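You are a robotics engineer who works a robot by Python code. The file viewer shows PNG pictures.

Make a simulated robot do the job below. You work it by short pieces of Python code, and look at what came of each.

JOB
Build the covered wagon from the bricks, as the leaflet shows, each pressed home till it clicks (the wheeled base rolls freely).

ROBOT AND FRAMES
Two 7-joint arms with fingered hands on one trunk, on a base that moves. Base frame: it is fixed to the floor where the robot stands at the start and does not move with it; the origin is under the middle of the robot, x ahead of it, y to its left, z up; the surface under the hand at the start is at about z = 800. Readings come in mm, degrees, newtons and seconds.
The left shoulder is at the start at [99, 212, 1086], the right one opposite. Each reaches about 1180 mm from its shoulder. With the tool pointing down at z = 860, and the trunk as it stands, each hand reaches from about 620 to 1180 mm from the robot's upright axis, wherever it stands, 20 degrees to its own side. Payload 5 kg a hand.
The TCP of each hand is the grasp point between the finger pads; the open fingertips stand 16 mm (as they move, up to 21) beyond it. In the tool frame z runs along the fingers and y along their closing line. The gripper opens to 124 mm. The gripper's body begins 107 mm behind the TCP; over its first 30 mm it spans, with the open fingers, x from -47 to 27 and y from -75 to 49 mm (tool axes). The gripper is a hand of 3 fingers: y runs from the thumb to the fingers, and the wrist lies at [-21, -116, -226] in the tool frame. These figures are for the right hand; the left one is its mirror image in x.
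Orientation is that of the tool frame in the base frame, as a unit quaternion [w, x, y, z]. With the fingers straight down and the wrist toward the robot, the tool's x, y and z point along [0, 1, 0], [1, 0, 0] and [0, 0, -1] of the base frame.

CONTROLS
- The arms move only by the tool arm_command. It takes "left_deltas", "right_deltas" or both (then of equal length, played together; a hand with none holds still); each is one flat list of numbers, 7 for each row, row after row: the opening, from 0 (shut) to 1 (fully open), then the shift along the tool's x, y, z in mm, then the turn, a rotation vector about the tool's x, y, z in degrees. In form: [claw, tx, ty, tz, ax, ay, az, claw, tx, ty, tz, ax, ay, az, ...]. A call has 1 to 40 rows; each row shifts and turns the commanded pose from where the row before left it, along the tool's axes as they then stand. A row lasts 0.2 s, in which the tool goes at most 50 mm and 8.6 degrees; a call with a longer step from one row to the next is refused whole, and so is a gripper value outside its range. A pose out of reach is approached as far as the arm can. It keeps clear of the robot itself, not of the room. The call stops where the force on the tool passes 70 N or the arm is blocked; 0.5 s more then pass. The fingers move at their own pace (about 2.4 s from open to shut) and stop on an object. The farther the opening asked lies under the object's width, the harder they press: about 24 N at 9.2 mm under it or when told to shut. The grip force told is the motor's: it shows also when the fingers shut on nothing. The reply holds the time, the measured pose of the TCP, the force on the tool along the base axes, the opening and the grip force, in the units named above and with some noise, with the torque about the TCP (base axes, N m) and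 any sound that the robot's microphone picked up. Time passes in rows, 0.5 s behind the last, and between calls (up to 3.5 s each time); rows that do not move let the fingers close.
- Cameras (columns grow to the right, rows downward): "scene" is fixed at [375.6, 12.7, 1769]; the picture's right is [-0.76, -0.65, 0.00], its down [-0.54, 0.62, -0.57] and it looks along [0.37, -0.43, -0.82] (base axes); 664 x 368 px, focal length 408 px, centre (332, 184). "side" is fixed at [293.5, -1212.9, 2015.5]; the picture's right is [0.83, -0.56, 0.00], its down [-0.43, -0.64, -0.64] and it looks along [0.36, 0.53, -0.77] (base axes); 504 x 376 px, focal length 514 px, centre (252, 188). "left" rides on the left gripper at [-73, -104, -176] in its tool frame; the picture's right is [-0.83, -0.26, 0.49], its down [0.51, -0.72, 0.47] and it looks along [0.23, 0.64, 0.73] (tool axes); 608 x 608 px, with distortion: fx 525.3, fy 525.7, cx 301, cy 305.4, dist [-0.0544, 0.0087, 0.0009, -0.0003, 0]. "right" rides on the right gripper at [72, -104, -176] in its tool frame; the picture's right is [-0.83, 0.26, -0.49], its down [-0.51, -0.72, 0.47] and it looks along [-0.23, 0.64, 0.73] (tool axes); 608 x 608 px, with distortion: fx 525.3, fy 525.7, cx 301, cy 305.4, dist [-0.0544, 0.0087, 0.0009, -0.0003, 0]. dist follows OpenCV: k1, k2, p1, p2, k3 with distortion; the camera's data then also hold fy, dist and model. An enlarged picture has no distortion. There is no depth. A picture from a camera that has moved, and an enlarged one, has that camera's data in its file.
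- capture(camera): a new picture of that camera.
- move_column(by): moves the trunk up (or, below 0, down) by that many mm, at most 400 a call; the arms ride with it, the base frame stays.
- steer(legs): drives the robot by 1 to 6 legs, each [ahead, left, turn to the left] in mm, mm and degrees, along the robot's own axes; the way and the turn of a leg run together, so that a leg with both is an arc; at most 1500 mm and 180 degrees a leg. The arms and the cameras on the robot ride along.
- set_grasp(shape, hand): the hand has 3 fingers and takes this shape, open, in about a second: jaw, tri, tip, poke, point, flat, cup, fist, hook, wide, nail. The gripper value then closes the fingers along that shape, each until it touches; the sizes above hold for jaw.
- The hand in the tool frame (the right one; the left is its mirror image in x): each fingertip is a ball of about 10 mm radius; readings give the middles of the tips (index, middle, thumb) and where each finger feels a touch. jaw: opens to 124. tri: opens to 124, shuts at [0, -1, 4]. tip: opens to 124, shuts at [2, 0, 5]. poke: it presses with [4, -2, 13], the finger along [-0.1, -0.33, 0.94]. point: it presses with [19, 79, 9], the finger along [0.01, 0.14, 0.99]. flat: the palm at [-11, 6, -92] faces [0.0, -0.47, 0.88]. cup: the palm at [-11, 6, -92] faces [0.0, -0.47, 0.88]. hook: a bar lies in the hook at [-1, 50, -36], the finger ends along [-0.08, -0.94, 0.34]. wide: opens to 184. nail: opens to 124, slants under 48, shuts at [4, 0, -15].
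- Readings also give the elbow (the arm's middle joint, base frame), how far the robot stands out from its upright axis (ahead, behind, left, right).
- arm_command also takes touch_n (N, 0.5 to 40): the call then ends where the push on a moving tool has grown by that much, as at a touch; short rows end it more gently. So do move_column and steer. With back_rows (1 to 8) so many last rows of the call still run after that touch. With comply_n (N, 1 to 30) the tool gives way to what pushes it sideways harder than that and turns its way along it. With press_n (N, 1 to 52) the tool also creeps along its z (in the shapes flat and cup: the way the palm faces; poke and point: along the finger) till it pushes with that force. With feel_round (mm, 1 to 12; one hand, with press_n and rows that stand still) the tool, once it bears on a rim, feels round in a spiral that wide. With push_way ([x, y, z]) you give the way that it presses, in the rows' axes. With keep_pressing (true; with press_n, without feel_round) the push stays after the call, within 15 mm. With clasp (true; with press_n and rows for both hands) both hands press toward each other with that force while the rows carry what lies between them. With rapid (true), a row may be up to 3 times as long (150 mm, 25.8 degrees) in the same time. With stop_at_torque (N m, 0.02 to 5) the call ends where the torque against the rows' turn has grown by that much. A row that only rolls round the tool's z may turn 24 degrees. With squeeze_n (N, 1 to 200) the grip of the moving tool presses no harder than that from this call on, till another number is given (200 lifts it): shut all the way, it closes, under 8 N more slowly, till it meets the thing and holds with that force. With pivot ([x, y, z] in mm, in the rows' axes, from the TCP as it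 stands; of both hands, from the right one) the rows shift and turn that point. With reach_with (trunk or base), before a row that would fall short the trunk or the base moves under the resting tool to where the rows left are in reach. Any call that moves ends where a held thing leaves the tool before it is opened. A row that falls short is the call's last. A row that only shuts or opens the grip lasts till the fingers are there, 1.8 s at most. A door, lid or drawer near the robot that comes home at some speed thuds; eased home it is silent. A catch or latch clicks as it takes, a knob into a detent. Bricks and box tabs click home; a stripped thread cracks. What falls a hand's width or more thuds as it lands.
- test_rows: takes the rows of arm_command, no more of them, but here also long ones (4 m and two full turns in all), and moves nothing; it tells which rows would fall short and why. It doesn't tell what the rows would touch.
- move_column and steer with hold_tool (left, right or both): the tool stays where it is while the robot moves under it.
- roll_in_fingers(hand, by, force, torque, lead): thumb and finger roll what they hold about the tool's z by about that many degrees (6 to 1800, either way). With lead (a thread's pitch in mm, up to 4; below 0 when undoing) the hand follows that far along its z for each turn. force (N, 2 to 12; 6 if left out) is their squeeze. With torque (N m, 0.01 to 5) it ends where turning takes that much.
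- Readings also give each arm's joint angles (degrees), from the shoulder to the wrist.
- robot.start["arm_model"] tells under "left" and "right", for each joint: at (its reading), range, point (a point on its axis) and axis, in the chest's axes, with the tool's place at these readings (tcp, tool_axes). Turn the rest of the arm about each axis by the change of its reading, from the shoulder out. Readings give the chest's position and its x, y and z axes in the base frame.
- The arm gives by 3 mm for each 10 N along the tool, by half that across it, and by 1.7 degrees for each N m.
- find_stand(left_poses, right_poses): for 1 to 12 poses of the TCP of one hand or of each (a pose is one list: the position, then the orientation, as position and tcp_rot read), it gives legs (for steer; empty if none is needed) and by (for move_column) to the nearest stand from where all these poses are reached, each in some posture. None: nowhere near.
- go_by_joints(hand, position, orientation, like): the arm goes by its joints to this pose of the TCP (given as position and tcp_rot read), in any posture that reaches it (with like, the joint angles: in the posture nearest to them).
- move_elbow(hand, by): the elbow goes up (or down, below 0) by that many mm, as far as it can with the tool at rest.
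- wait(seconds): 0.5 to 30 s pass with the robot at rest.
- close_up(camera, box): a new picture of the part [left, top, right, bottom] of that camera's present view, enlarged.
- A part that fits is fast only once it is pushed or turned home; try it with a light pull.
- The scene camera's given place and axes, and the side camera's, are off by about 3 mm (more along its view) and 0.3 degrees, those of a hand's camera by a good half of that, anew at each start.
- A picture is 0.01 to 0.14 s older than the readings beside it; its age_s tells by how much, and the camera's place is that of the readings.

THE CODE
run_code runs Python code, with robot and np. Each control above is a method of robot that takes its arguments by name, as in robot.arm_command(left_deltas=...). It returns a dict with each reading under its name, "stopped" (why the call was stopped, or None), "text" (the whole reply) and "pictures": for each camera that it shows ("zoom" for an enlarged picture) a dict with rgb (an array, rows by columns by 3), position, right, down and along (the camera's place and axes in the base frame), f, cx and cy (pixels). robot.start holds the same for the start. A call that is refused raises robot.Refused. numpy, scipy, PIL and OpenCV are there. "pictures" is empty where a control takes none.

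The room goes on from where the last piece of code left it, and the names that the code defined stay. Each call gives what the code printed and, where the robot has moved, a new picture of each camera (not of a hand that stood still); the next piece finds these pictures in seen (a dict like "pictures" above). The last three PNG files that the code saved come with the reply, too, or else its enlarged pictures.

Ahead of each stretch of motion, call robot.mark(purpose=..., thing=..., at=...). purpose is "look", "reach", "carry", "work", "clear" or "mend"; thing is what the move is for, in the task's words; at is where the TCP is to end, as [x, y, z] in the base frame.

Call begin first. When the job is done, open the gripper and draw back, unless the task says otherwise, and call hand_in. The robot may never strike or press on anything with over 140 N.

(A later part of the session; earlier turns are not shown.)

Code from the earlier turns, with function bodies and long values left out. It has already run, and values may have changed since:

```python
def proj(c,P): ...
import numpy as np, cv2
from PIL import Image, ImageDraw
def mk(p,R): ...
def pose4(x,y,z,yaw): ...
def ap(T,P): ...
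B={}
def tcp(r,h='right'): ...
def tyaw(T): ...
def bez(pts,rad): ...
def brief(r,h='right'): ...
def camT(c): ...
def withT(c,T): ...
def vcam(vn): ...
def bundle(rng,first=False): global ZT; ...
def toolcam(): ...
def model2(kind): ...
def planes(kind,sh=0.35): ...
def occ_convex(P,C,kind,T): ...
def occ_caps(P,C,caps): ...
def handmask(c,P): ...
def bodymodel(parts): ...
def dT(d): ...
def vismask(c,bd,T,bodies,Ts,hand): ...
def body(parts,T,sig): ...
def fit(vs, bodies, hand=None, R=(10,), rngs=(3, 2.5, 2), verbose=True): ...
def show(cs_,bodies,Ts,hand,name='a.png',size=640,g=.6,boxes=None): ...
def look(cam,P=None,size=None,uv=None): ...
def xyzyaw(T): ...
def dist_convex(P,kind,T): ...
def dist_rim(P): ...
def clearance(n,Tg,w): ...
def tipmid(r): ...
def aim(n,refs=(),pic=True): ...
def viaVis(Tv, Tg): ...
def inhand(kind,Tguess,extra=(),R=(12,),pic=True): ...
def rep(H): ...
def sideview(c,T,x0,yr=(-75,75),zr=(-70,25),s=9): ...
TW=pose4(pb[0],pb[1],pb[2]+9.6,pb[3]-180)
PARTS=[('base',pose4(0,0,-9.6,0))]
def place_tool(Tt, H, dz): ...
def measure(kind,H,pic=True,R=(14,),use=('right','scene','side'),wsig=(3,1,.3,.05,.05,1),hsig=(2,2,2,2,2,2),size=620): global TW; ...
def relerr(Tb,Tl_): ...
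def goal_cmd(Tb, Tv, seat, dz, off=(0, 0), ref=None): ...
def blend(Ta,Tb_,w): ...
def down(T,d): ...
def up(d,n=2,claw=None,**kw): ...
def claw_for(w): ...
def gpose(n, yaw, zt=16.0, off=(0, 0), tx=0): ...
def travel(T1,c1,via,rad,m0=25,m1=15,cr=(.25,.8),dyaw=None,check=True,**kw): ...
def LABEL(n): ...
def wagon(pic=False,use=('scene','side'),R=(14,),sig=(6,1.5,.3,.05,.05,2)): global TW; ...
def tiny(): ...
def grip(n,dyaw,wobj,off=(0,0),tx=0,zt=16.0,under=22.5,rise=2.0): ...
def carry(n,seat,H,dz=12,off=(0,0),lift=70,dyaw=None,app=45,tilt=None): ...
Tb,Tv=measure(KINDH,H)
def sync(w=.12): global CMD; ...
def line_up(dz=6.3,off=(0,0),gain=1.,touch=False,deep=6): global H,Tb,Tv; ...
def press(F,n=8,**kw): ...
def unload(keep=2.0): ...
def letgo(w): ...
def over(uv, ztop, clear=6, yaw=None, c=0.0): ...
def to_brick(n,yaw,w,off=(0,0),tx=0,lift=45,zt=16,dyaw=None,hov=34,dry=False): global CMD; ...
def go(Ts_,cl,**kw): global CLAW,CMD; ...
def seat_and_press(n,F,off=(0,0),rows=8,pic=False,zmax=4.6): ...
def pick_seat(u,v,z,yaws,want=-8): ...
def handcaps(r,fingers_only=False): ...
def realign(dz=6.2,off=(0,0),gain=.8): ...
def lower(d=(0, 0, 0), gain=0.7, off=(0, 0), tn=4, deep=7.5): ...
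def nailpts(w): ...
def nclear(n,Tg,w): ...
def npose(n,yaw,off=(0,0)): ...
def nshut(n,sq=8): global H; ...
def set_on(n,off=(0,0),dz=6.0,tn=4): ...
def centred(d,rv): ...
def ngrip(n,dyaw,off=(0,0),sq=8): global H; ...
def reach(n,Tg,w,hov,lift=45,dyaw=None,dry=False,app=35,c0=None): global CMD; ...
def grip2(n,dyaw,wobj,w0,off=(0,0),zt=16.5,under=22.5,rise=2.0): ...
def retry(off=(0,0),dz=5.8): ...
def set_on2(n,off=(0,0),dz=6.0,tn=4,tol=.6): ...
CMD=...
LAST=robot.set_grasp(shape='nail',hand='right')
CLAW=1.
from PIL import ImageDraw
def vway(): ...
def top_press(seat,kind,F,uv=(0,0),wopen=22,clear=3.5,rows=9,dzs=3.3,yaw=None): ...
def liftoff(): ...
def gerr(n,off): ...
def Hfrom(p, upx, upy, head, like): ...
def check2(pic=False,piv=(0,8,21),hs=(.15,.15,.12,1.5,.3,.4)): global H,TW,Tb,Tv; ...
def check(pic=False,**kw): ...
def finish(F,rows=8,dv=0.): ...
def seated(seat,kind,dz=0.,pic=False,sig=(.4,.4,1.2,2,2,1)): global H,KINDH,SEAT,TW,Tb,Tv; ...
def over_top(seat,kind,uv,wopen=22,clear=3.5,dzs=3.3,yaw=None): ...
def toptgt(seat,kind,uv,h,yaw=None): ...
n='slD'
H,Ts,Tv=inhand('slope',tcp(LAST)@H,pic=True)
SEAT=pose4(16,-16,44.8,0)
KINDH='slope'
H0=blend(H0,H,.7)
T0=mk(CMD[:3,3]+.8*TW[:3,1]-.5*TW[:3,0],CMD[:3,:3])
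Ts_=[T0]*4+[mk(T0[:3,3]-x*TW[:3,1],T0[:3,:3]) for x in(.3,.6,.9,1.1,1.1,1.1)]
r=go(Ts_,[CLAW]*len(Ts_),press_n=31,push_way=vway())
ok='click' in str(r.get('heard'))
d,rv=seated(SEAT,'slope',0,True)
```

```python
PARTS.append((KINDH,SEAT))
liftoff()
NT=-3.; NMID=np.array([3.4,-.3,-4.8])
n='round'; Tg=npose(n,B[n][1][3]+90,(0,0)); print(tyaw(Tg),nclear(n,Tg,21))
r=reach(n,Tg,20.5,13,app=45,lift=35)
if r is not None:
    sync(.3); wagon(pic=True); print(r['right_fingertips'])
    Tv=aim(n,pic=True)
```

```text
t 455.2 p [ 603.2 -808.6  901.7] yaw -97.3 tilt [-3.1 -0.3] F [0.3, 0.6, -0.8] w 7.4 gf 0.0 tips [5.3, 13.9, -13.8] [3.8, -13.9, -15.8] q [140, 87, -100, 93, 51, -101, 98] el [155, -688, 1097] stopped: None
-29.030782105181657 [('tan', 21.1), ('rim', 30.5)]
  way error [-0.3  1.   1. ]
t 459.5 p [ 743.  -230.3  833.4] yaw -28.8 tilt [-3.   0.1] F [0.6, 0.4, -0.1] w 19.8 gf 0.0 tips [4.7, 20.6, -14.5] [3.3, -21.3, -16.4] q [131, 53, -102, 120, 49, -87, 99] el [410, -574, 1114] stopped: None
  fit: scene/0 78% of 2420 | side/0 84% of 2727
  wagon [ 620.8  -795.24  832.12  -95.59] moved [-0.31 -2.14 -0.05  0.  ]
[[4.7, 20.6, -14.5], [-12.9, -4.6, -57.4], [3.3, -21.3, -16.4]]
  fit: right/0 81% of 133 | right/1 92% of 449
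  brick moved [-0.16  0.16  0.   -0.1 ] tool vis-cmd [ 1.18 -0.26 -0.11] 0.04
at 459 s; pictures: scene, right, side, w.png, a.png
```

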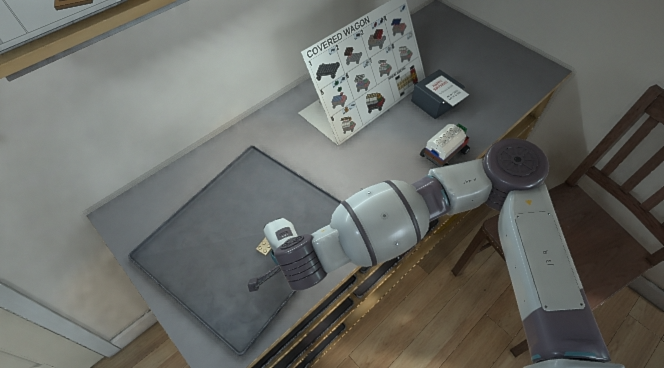

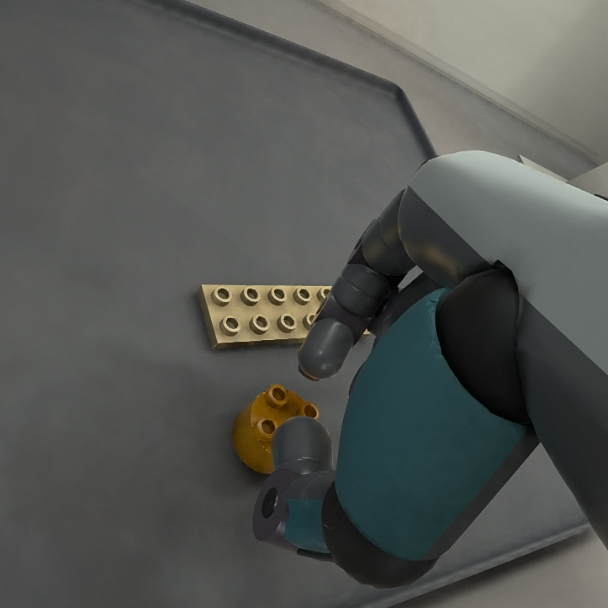

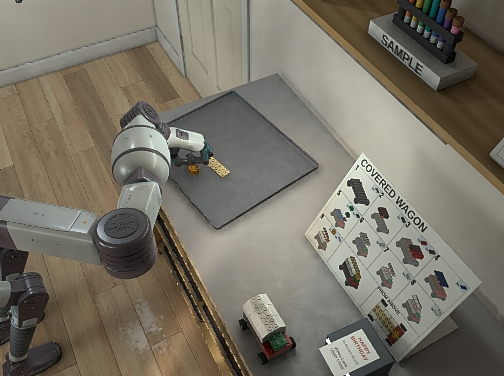

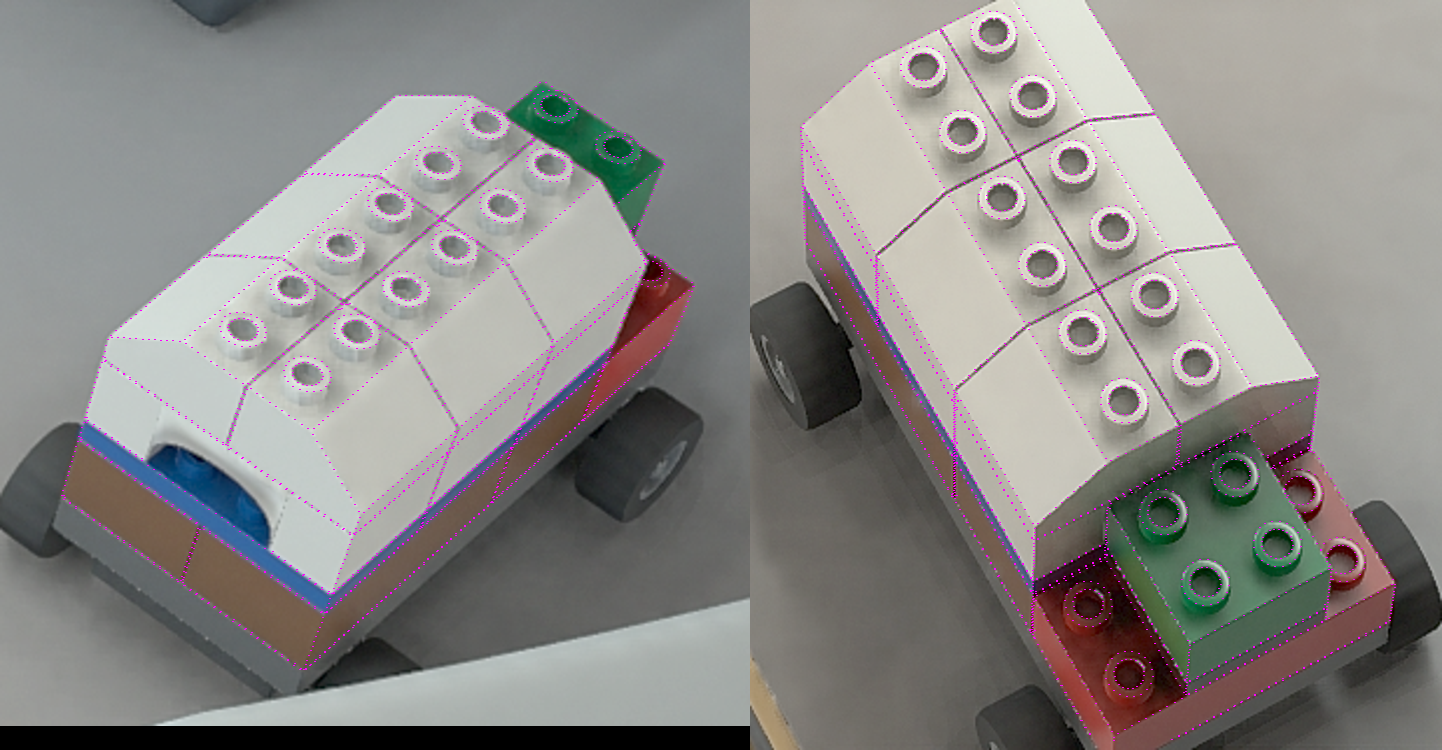

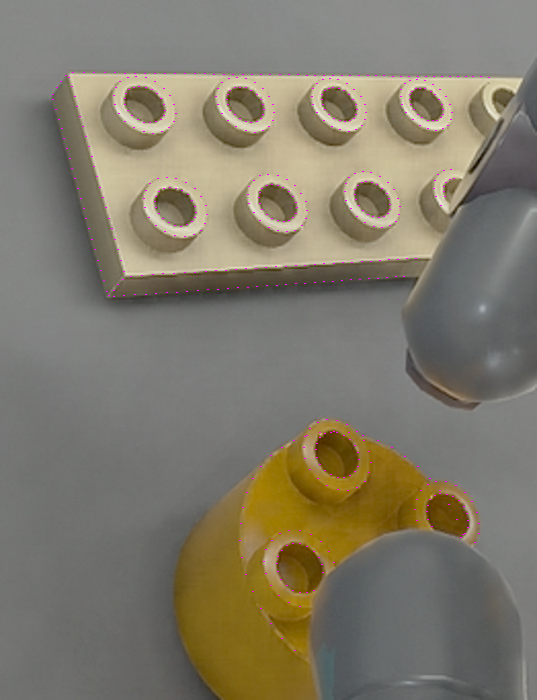

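```python
ok=ngrip(n,90,(0,0),sq=10); print(ok)
if ok: H,Ts,Tv=inhand('round',tcp(LAST)@H,pic=True); rep(H)
```

```text
fit: right/0 81% of 133 | right/1 92% of 449
  brick moved [-0.01  0.02  0.   -0.02] tool vis-cmd [ 1.17 -0.25 -0.11] 0.02
t 461.8 p [ 742.3 -232.5  818.8] yaw -29.3 tilt [-3.  -0.1] F [0.0, -0.4, 0.2] w 20.4 gf 0.1 tips [4.7, 20.6, -14.5] [3.5, -20.8, -16.9] q [130, 53, -102, 120, 48, -87, 100] el [413, -573, 1107] stopped: stopped in row 9 (right hand): the force on the tool changed by as much as was asked; the commanded pose now lies on the row's line, as far along as the tool got
    {'stopped in row 9 (right hand)': "the force on the tool changed by as much as was asked; the commanded pose now lies on the row's line, as far along as the tool got"}
  fit: right/0 85% of 143 | right/1 92% of 447
  brick moved [ 0.08 -0.01  0.   -0.12] tool vis-cmd [-0.27  0.78  0.54] -0.0
  grip point off by [ 1.14  0.77 -0.03]
t 463.3 p [ 742.3 -232.7  818.4] yaw -29.2 tilt [-3.1 -0.1] F [0.8, -0.1, 3.2] w 17.2 gf 10.2 tips [5.2, 17.4, -14.2] [3.0, -18.4, -16.7] q [130, 53, -102, 120, 48, -87, 100] el [412, -576, 1105] stopped: None
    {'right_mean force': [0.64, -0.46, 2.39], 'right_touch': [[8.1, 12.0, -5.0], None, [7.1, -12.7, -7.6]]}
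t 464.3 p [ 741.5 -232.5  828.7] yaw -29.2 tilt [-3.1 -0.1] F [0.0, 0.3, 0.3] w 16.1 gf 4.4 tips [5.1, 18.8, -13.6] [3.1, -19.4, -16.5] q [130, 53, -101, 120, 49, -88, 99] el [410, -573, 1109] stopped: None
    {'right_touch': [[6.2, 12.1, -5.2], None, [6.9, -12.6, -5.7]]}
  fit: right/0 75% of 124
  in hand: bottom centre [ 3.52 -1.66 13.63] up [-0.19  3.47] x-axis heading 178.33
True
  fit: right/0 70% of 124
  in hand: bottom centre [ 3.48 -1.64 13.68] up [-0.13  3.51] x-axis heading 178.33
at 464 s; pictures: scene, right, side, none.png, a.png
```

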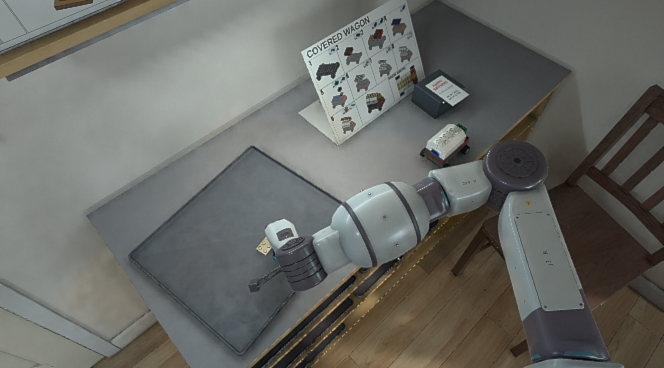

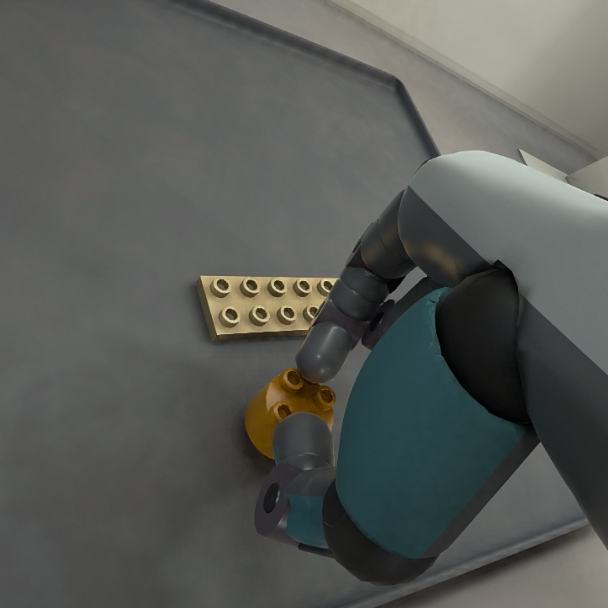

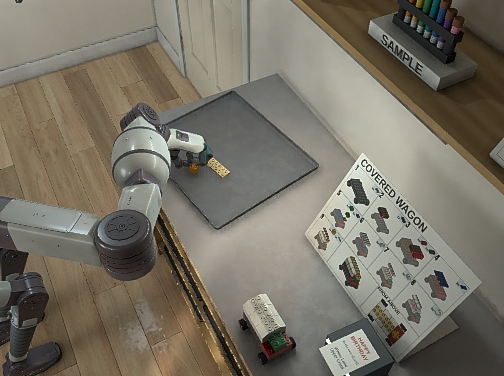

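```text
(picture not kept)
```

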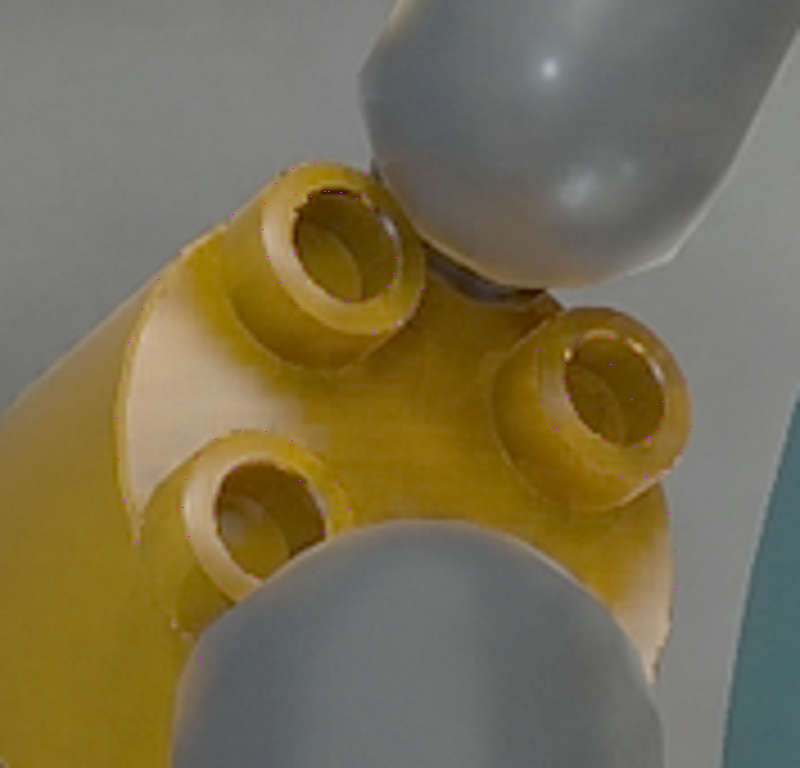

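```python
H0=H.copy(); SEAT=pick_seat(48,0,44.8,(0,90,180,-90),want=-8); KINDH='round'
def check(pic=False,**kw): return check2(pic,**{**dict(piv=(0,0,21),hs=(.4,.4,.5,1,1,1)),**kw})
r=carry(n,SEAT,H,13,(4,0),tilt=True,lift=60)
ok=False
if r is not None and not r['stopped']:
    d,rv=check(True,hs=(.7,.7,.8,1.5,1.5,1.5))
```

```text
way error [0.8 0.5 1.5]
t 468.8 p [ 616.8 -850.   905.2] yaw -7.3 tilt [-3.6 -0.1] F [-0.7, 0.5, 0.1] w 16.2 gf 4.6 tips [5.1, 18.8, -13.6] [3.1, -19.4, -16.5] q [130, 97, -89, 80, 96, -55, -12] el [76, -691, 1083] stopped: None
    {'right_touch': [[7.9, 12.1, -4.4], None, [9.2, -12.5, -6.2]]}
  fit: right/0 81% of 120 | right/1 80% of 1538 | scene/0 63% of 129 | scene/1 76% of 2317 | side/0 29% of 44 | side/1 82% of 508
  wagon [ 620.78 -795.19  832.05  -95.58] tool vis-read [-0.67  0.13 -0.19]
  brick from its seat (u,v,z) [ 2.65  0.16 14.05] turn about u,v,z [-0.68  1.33  0.81]
  in hand: bottom centre [ 4.24 -1.6  14.02] up [-1.44  4.27] x-axis heading 177.59
  by the known hold:  brick from its seat (u,v,z) [ 3.41  0.08 14.39] turn about u,v,z [ 0.04 -0.   -0.02]
at 469 s; pictures: scene, right, side, a.png
```

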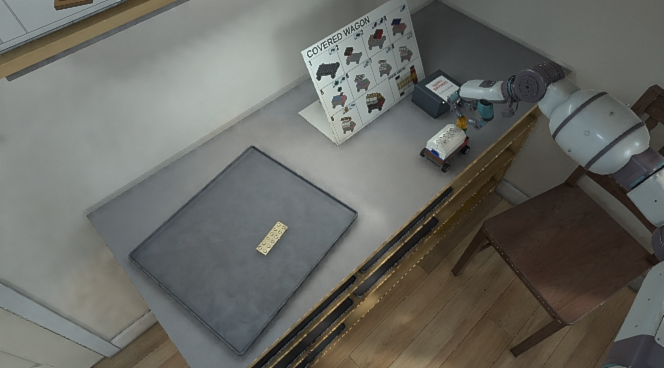

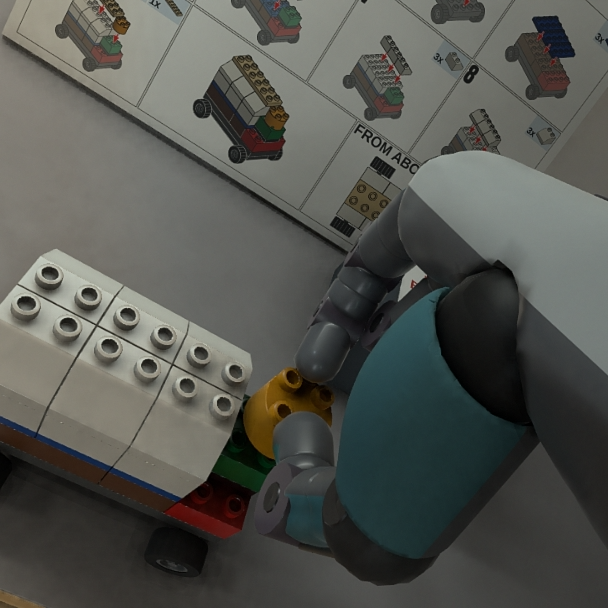

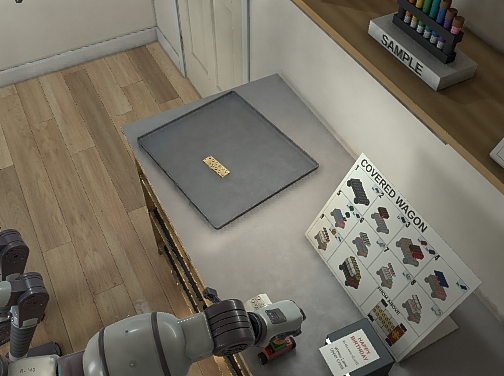

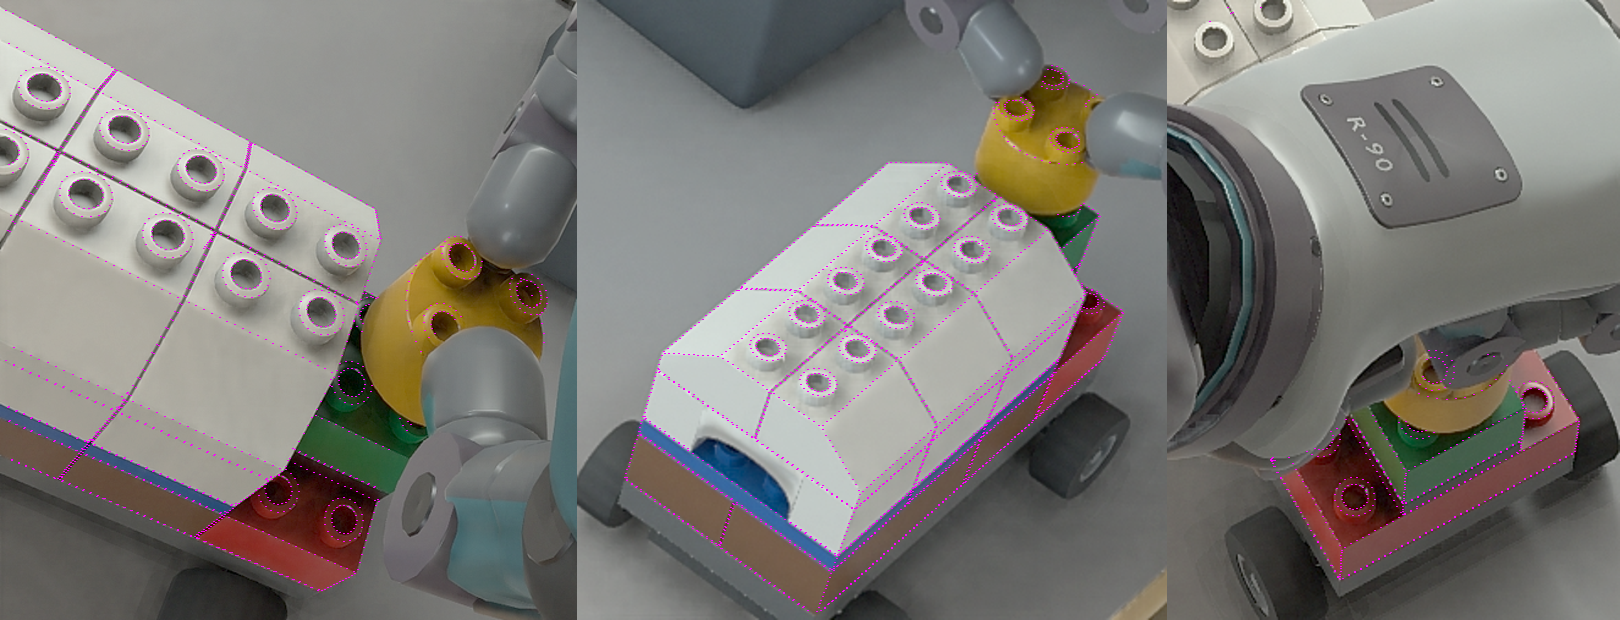

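```python
def rimview(Ts_list,name='z1.png'):
    ims=[]
    P=Tb[:3,3]+[0,0,8]
    vs=[look('right',uv=(285,420),size=120),look('scene',P,size=60),look('side',P,size=40)]
    bod=[body(PARTS,TW,(.3,.3,.2,.05,.05,.2))]
    # the cameras' own small errors come from a fit of the wagon in the usual views
    big=[look('right',uv=(250,430),size=356)]+[look(c,(P+TW[:3,3])/2) for c in('scene','side')]
    Ts,cs_,x,sd=fit(big,bod,LAST,R=(10,),verbose=False)
    a=np.linspace(0,2*np.pi,90); 
    for v,cf in zip(vs,cs_):
        v=withT(v,camT(cf)); s=2
        im=Image.fromarray(v['rgb']).resize((v['rgb'].shape[1]*s,v['rgb'].shape[0]*s),Image.BICUBIC); dr=ImageDraw.Draw(im)
        for T,col in Ts_list:
            for z in(0,19.2):
                uv=proj(v,ap(T,np.c_[15.77*np.cos(a),15.77*np.sin(a),0*a+z]))*s
                for p in uv: dr.ellipse([p[0]-1.2,p[1]-1.2,p[0]+1.2,p[1]+1.2],fill=col)
        ims.append(im)
    for i,im in enumerate(ims): im.save('z%d.png'%(i+1))
rimview([(Tb,'magenta'),(Tv@H0,'cyan')])
```

```text
at 469 s; pictures: z1.png, z2.png, z3.png
```

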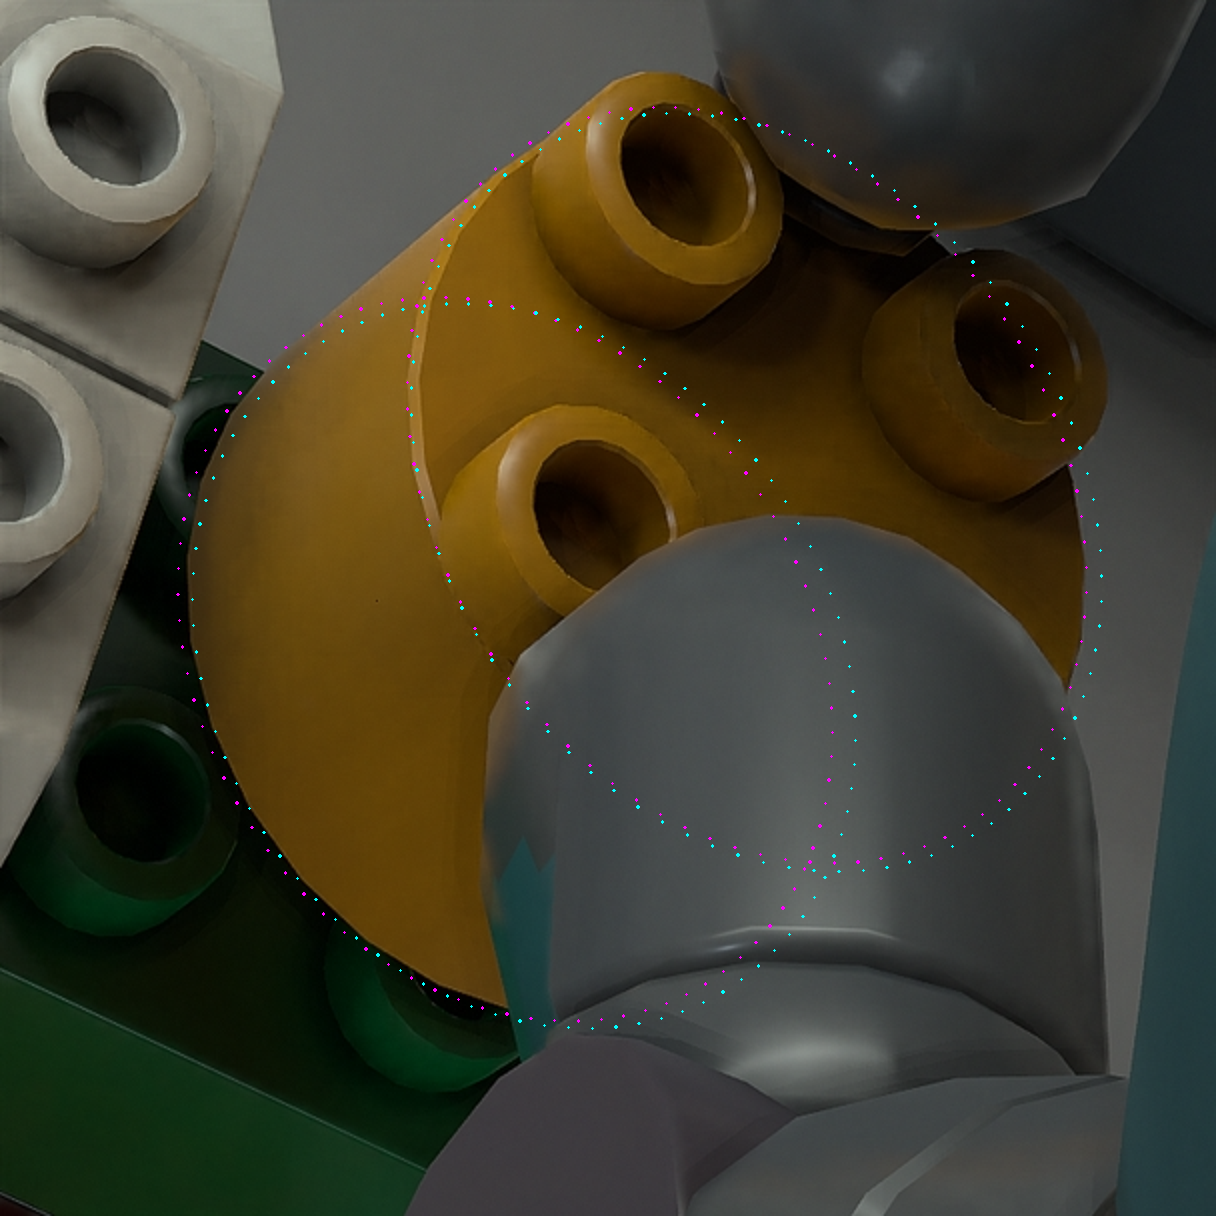

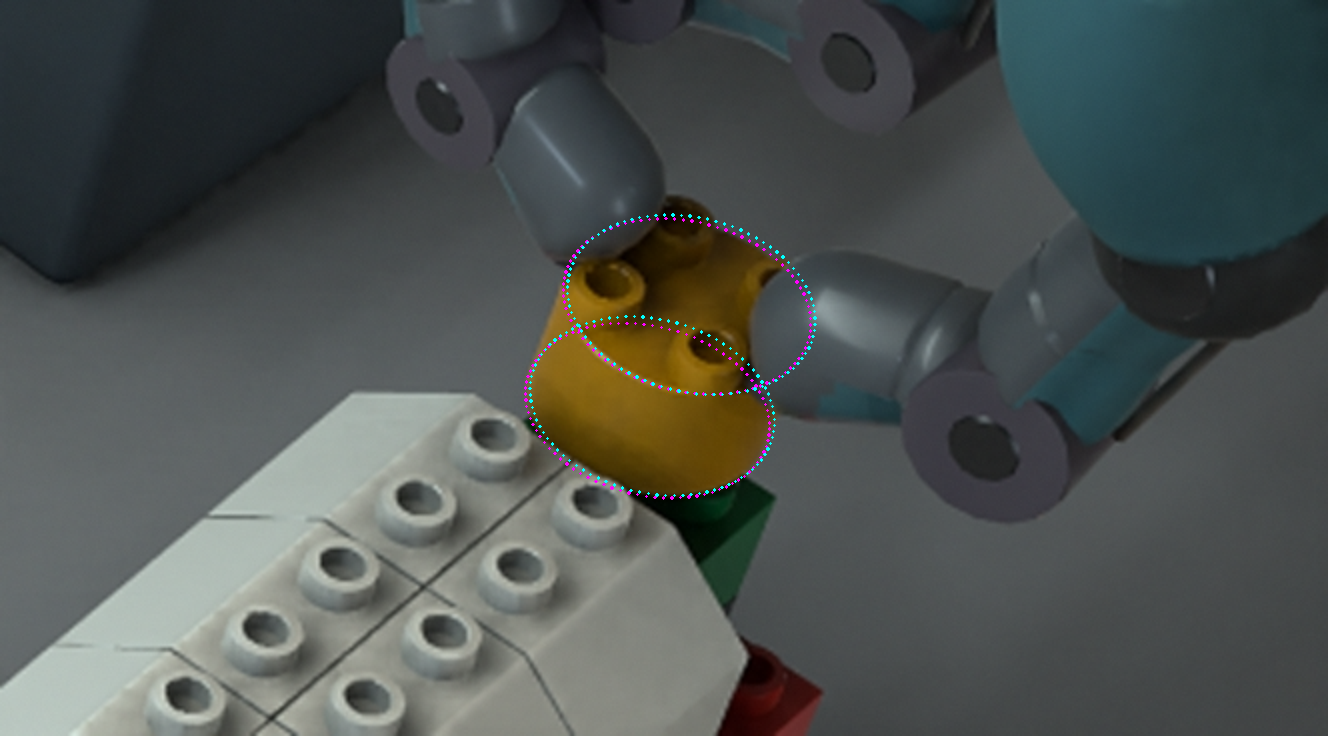

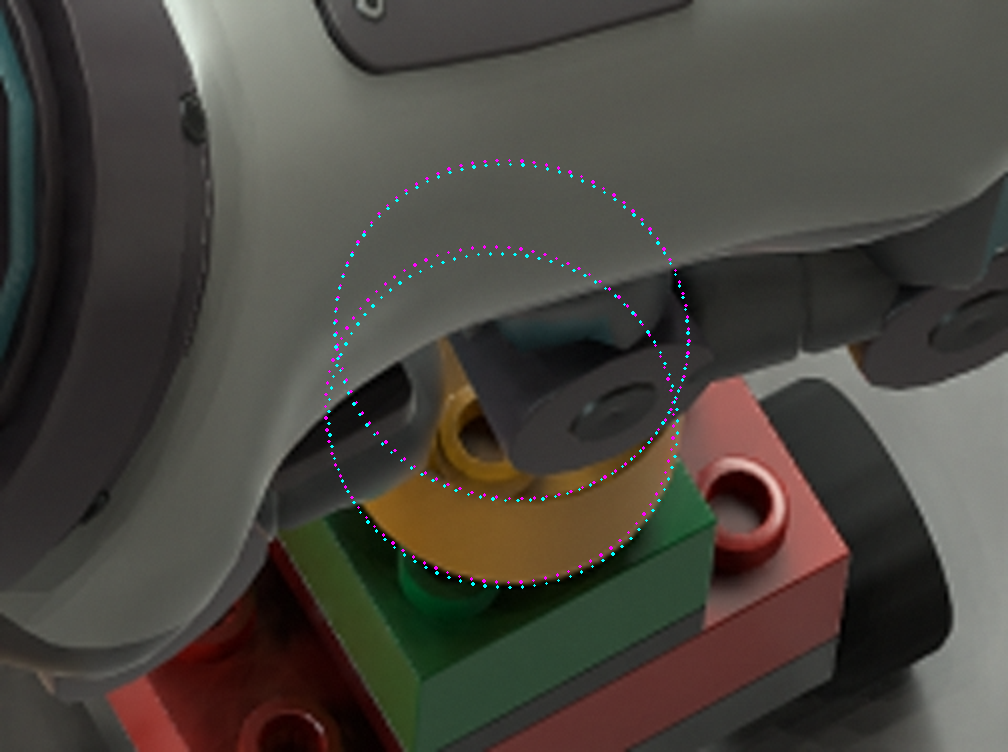

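```python
H0=blend(H0,H,.7); H=H0.copy(); Tb=Tv@H0
def check(pic=False,**kw): return check2(pic,**{**dict(piv=(0,0,21),hs=(.2,.2,.2,.4,.4,.8)),**kw})
d,rv=set_on2(n,(.4,0),tn=3); print(centred(d,rv))
check(True)
```

```text
t 469.7 p [ 616.2 -847.3  896.6] yaw -7.7 tilt [-3.8 -0.9] F [-0.2, 0.7, -0.3] w 16.2 gf 4.2 tips [5.1, 18.8, -13.6] [3.1, -19.4, -16.5] q [129, 98, -89, 82, 95, -53, -11] el [70, -692, 1085] stopped: None
    {'right_touch': [[7.8, 12.1, -4.9], None, [8.4, -12.0, -5.6]]}
  fit: right/0 81% of 116 | right/1 79% of 1536 | scene/0 75% of 124 | scene/1 76% of 2313 | side/0 43% of 48 | side/1 84% of 494
  wagon [ 620.74 -795.24  832.09  -95.57] tool vis-read [-0.1  -0.06  0.26]
  brick from its seat (u,v,z) [0.41 0.09 5.76] turn about u,v,z [-0.27  0.15  0.42]
  in hand: bottom centre [ 4.16 -1.49 14.07] up [-1.14  4.13] x-axis heading 177.61
  by the known hold:  brick from its seat (u,v,z) [ 0.55 -0.05  5.9 ] turn about u,v,z [-0.19  0.05  0.21]
t 471.2 p [ 616.2 -845.3  895.3] yaw -8.1 tilt [-3.9 -0.9] F [-0.3, 0.0, -1.1] w 16.1 gf 6.1 tips [5.1, 18.8, -13.6] [3.1, -19.4, -16.5] q [129, 98, -89, 82, 95, -53, -10] el [71, -693, 1087] stopped: stopped in row 5 (right hand): the force on the tool changed by as much as was asked; the commanded pose now lies on the row's line, as far along as the tool got
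    {'right_touch': [[2.7, 12.7, -5.5], None, [8.2, -12.2, -4.8]], 'stopped in row 5 (right hand)': "the force on the tool changed by as much as was asked; the commanded pose now lies on the row's line, as far along as the tool got"}
  fit: right/0 78% of 123 | right/1 79% of 1606 | scene/0 73% of 128 | scene/1 77% of 2308 | side/0 45% of 55 | side/1 82% of 521
  wagon [ 620.72 -795.07  832.07  -95.76] tool vis-read [-0.48 -0.7  -1.04]
  brick from its seat (u,v,z) [-0.44 -0.35  3.36] turn about u,v,z [-0.12 -0.09 -0.21]
  in hand: bottom centre [ 3.82 -1.58 13.91] up [-0.88  3.92] x-axis heading 177.98
  by the known hold:  brick from its seat (u,v,z) [-0.64 -0.36  3.34] turn about u,v,z [-0.24  0.08 -0.02]
False
  fit: right/0 78% of 123 | right/1 78% of 1606 | scene/0 73% of 128 | scene/1 77% of 2309 | side/0 38% of 55 | side/1 82% of 521
  wagon [ 620.72 -795.06  832.04  -95.76] tool vis-read [-0.48 -0.71 -1.05]
  brick from its seat (u,v,z) [-0.45 -0.35  3.37] turn about u,v,z [-0.12 -0.09 -0.21]
  in hand: bottom centre [ 3.84 -1.58 13.92] up [-0.89  3.92] x-axis heading 177.98
  by the known hold:  brick from its seat (u,v,z) [-0.63 -0.37  3.36] turn about u,v,z [-0.24  0.07 -0.03]
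at 471 s; pictures: scene, right, side, none.png, a.png
```

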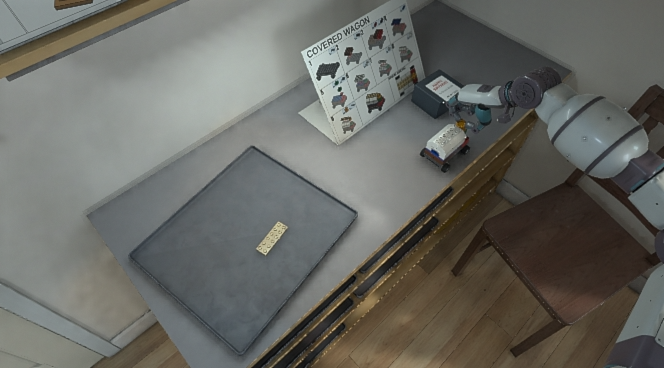

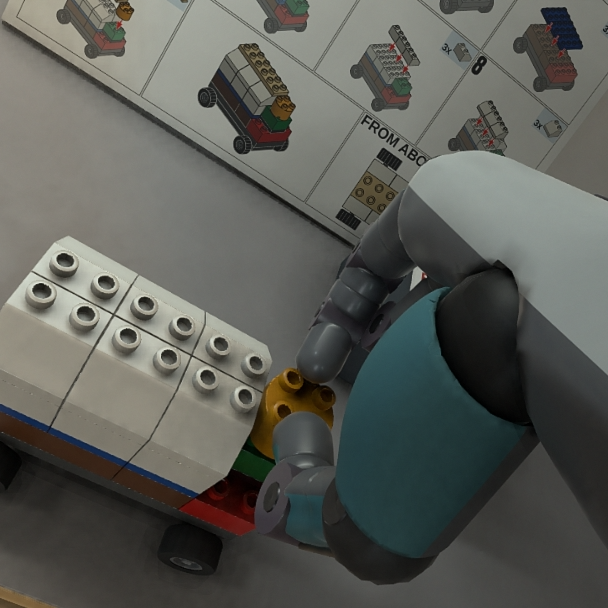

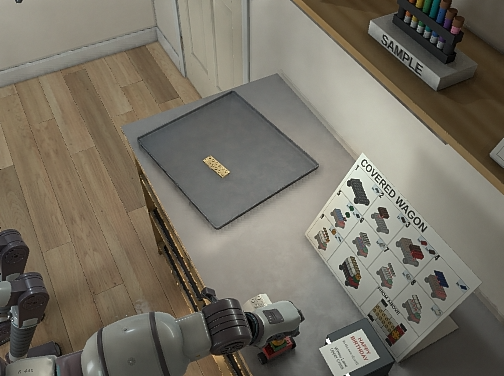

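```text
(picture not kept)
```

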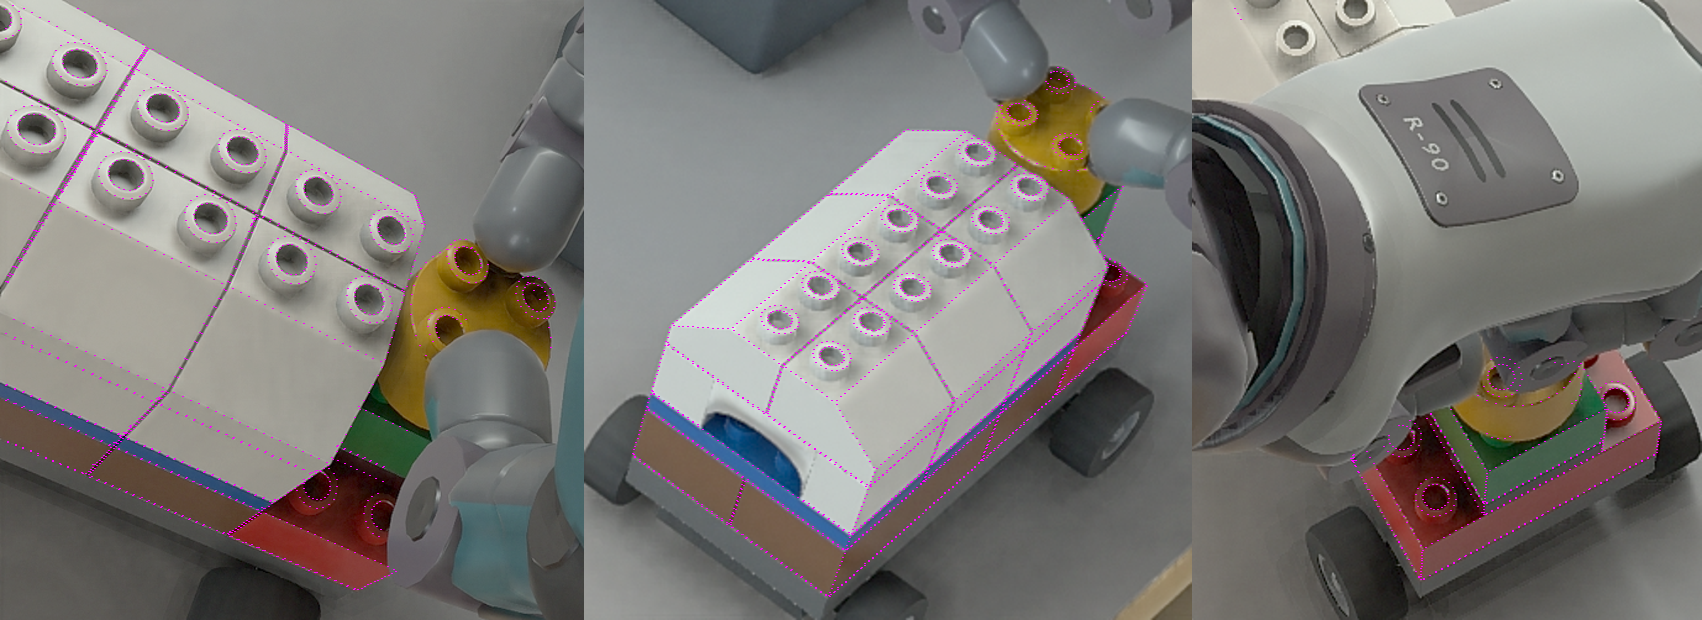

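```python
ok=finish(24,8,0.)
```

```text
t 473.1 p [ 615.8 -844.5  889.7] yaw -8.1 tilt [-4.7 -1. ] F [-1.5, 0.3, 23.2] w 19.3 gf 10.1 tips [6.0, 19.1, -14.9] [2.6, -18.8, -18.0] q [128, 98, -90, 82, 95, -51, -10] el [67, -693, 1088] stopped: None
    {'right_mean force': [-0.94, 0.09, 15.97], 'right_touch': [[7.8, 11.6, -5.6], None, [6.1, -12.3, -8.3]], 'heard': 'click'}
CLICK
  fit: right/0 76% of 115 | right/1 77% of 1597 | scene/0 75% of 123 | scene/1 77% of 2304 | side/0 36% of 49 | side/1 82% of 486
  wagon [ 620.76 -793.63  832.15  -95.76]
  brick from its seat (u,v,z) [-0.08  0.06 -0.15] turn about u,v,z [-0.15  0.07 -0.13]
  in hand: bottom centre [ 3.8  -1.42 12.45] up [-1.14  4.78] x-axis heading 177.85
at 473 s; pictures: scene, right, side, a.png
```

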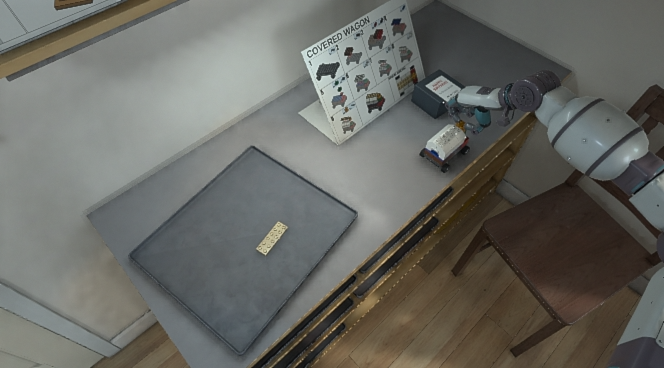

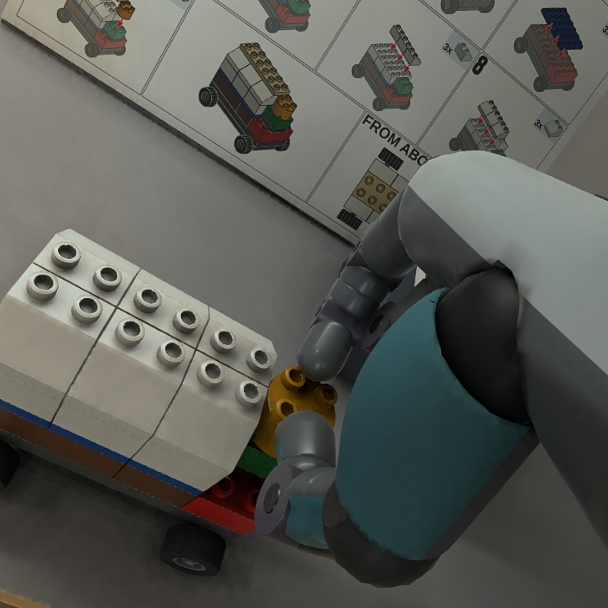

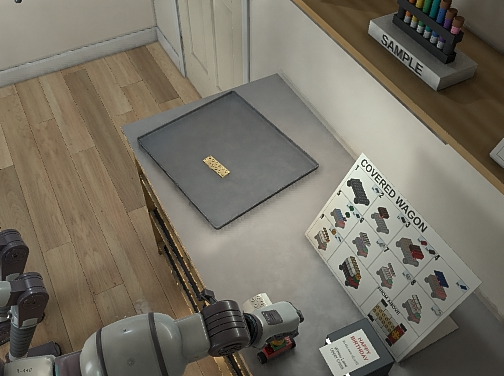

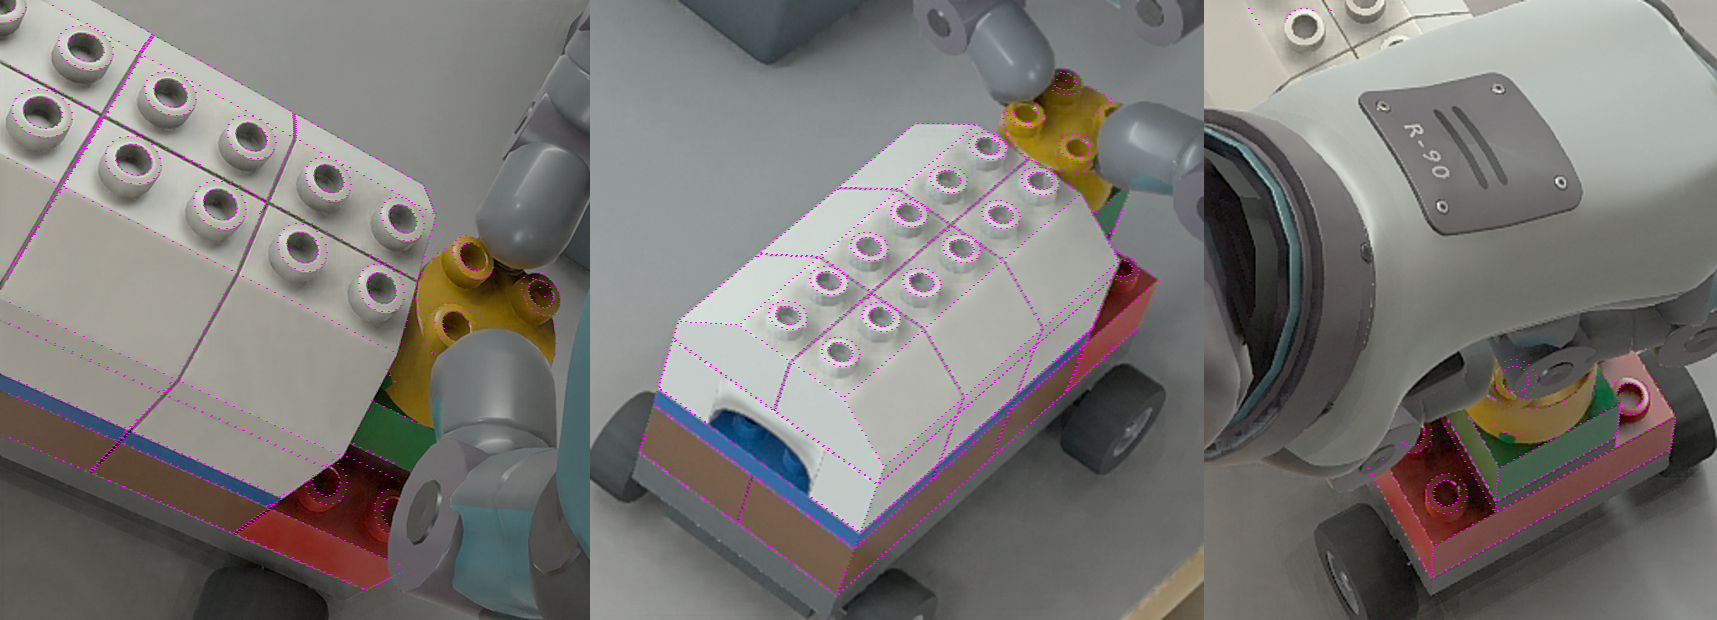

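```python
PARTS.append((KINDH,SEAT))
robot.mark(purpose='clear',thing=LABEL(n),at=[float(v) for v in tcp(LAST)[:3,3].round()+[0,0,3]])
unload(1.5); letgo(24)
NT=-3.; NMID=np.array([3.5,-.3,-4.8])
n='tan'; Tg=npose(n,B[n][1][3]+90,(0,0)); print(tyaw(Tg),nclear(n,Tg,21))
r=reach(n,Tg,20.5,13,app=45,lift=45)
if r is not None:
    sync(.3); wagon(); print(r['right_fingertips'])
    ok=ngrip(n,90,(0,0),sq=12); print(ok)
    if ok: H,Ts,Tv=inhand('p26',tcp(LAST)@H,pic=True); rep(H)
```

```text
t 474.2 p [ 617.1 -846.2  890.3] yaw -8.1 tilt [-4.1 -1.2] F [0.8, -0.4, 0.9] w 15.9 gf 6.8 tips [5.0, 18.1, -13.5] [2.8, -19.6, -17.1] q [128, 98, -89, 82, 95, -52, -10] el [69, -690, 1088] stopped: None
    {'right_touch': [[6.2, 12.0, -5.4], None, [9.5, -12.5, -6.6]]}
t 475.7 p [ 615.7 -846.3  889.2] yaw -8.0 tilt [-4.2 -1.3] F [0.6, -0.8, 0.6] w 24.8 gf 0.1 tips [4.8, 21.7, -14.9] [3.3, -24.3, -15.5] q [128, 98, -89, 82, 94, -52, -10] el [69, -690, 1088] stopped: None
    {'right_mean force': [0.5, -0.21, 1.46], 'right_touch': [[3.8, 16.6, -5.6], None, None]}
8.081582143330154 [('rim', 77.9)]
  way error [ 2.   1.  -0.1]
t 480.2 p [ 812.4 -256.3  819.5] yaw 8.0 tilt [-3.  0.] F [-0.8, -1.0, 0.2] w 19.7 gf 0.0 tips [4.5, 19.8, -14.7] [2.5, -20.5, -15.5] q [122, 59, -91, 108, 57, -58, 51] el [374, -606, 1067] stopped: None
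  fit: scene/0 78% of 2521 | side/0 83% of 2676
  wagon [ 620.61 -795.33  832.11  -95.75] moved [-0.15 -1.69 -0.04  0.  ]
[[4.5, 19.8, -14.7], [-12.8, -4.2, -56.7], [2.5, -20.5, -15.5]]
  fit: right/0 90% of 422
  brick moved [-0.07 -0.08  0.    0.01] tool vis-cmd [-0.66 -0.61  0.52] -0.03
t 482.6 p [ 810.8 -258.9  807. ] yaw 8.0 tilt [-3.  0.] F [-0.3, 0.5, 0.8] w 20.0 gf 0.1 tips [5.2, 20.1, -14.6] [4.1, -20.9, -17.2] q [121, 60, -91, 108, 55, -57, 51] el [371, -608, 1062] stopped: stopped in row 10 (right hand): the force on the tool changed by as much as was asked; the commanded pose now lies on the row's line, as far along as the tool got
    {'right_touch': [None, None, [-2.7, -12.4, -6.4]], 'stopped in row 10 (right hand)': "the force on the tool changed by as much as was asked; the commanded pose now lies on the row's line, as far along as the tool got"}
  fit: right/0 91% of 411
  brick moved [-0.44  0.71  0.    0.  ] tool vis-cmd [-0.71  0.72 -0.82] -0.14
  grip point off by [ 1.56  0.04 -0.37]
t 484.1 p [ 810.7 -258.8  807.2] yaw 8.0 tilt [-3.  0.] F [-0.7, 0.9, 2.3] w 17.0 gf 8.3 tips [4.9, 17.9, -14.8] [3.1, -19.1, -16.6] q [121, 60, -91, 108, 55, -57, 51] el [371, -608, 1062] stopped: None
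    {'right_mean force': [-0.3, 0.02, 1.6], 'right_touch': [[10.2, 12.9, -4.9], None, [9.3, -13.0, -6.8]]}
t 485.1 p [ 810.5 -258.9  816.8] yaw 8.0 tilt [-3.  0.] F [0.6, -0.8, 0.0] w 15.6 gf 5.4 tips [4.9, 17.7, -14.1] [3.4, -18.9, -16.8] q [121, 60, -90, 108, 56, -58, 51] el [369, -606, 1064] stopped: None
    {'right_touch': [[10.0, 12.7, -4.3], None, [8.8, -13.1, -6.2]]}
  fit: right/0 91% of 382
  in hand: bottom centre [ 2.89 -0.7   1.51] up [-0.65  4.06] x-axis heading 178.0
True
  fit: right/0 91% of 382
  in hand: bottom centre [ 2.89 -0.7   1.52] up [-0.67  4.04] x-axis heading 177.99
at 485 s; pictures: scene, right, side, none.png, a.png
```

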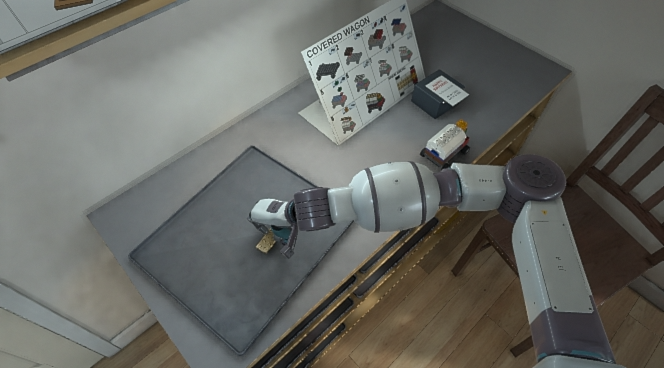

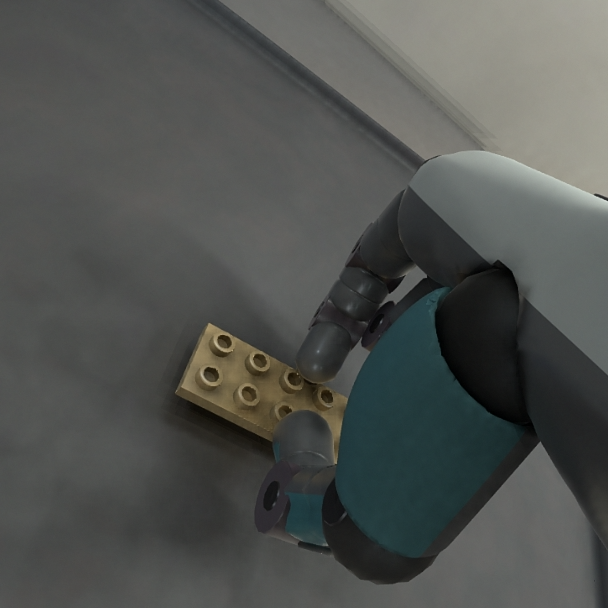

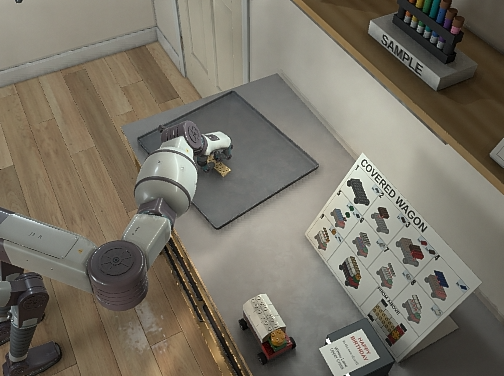

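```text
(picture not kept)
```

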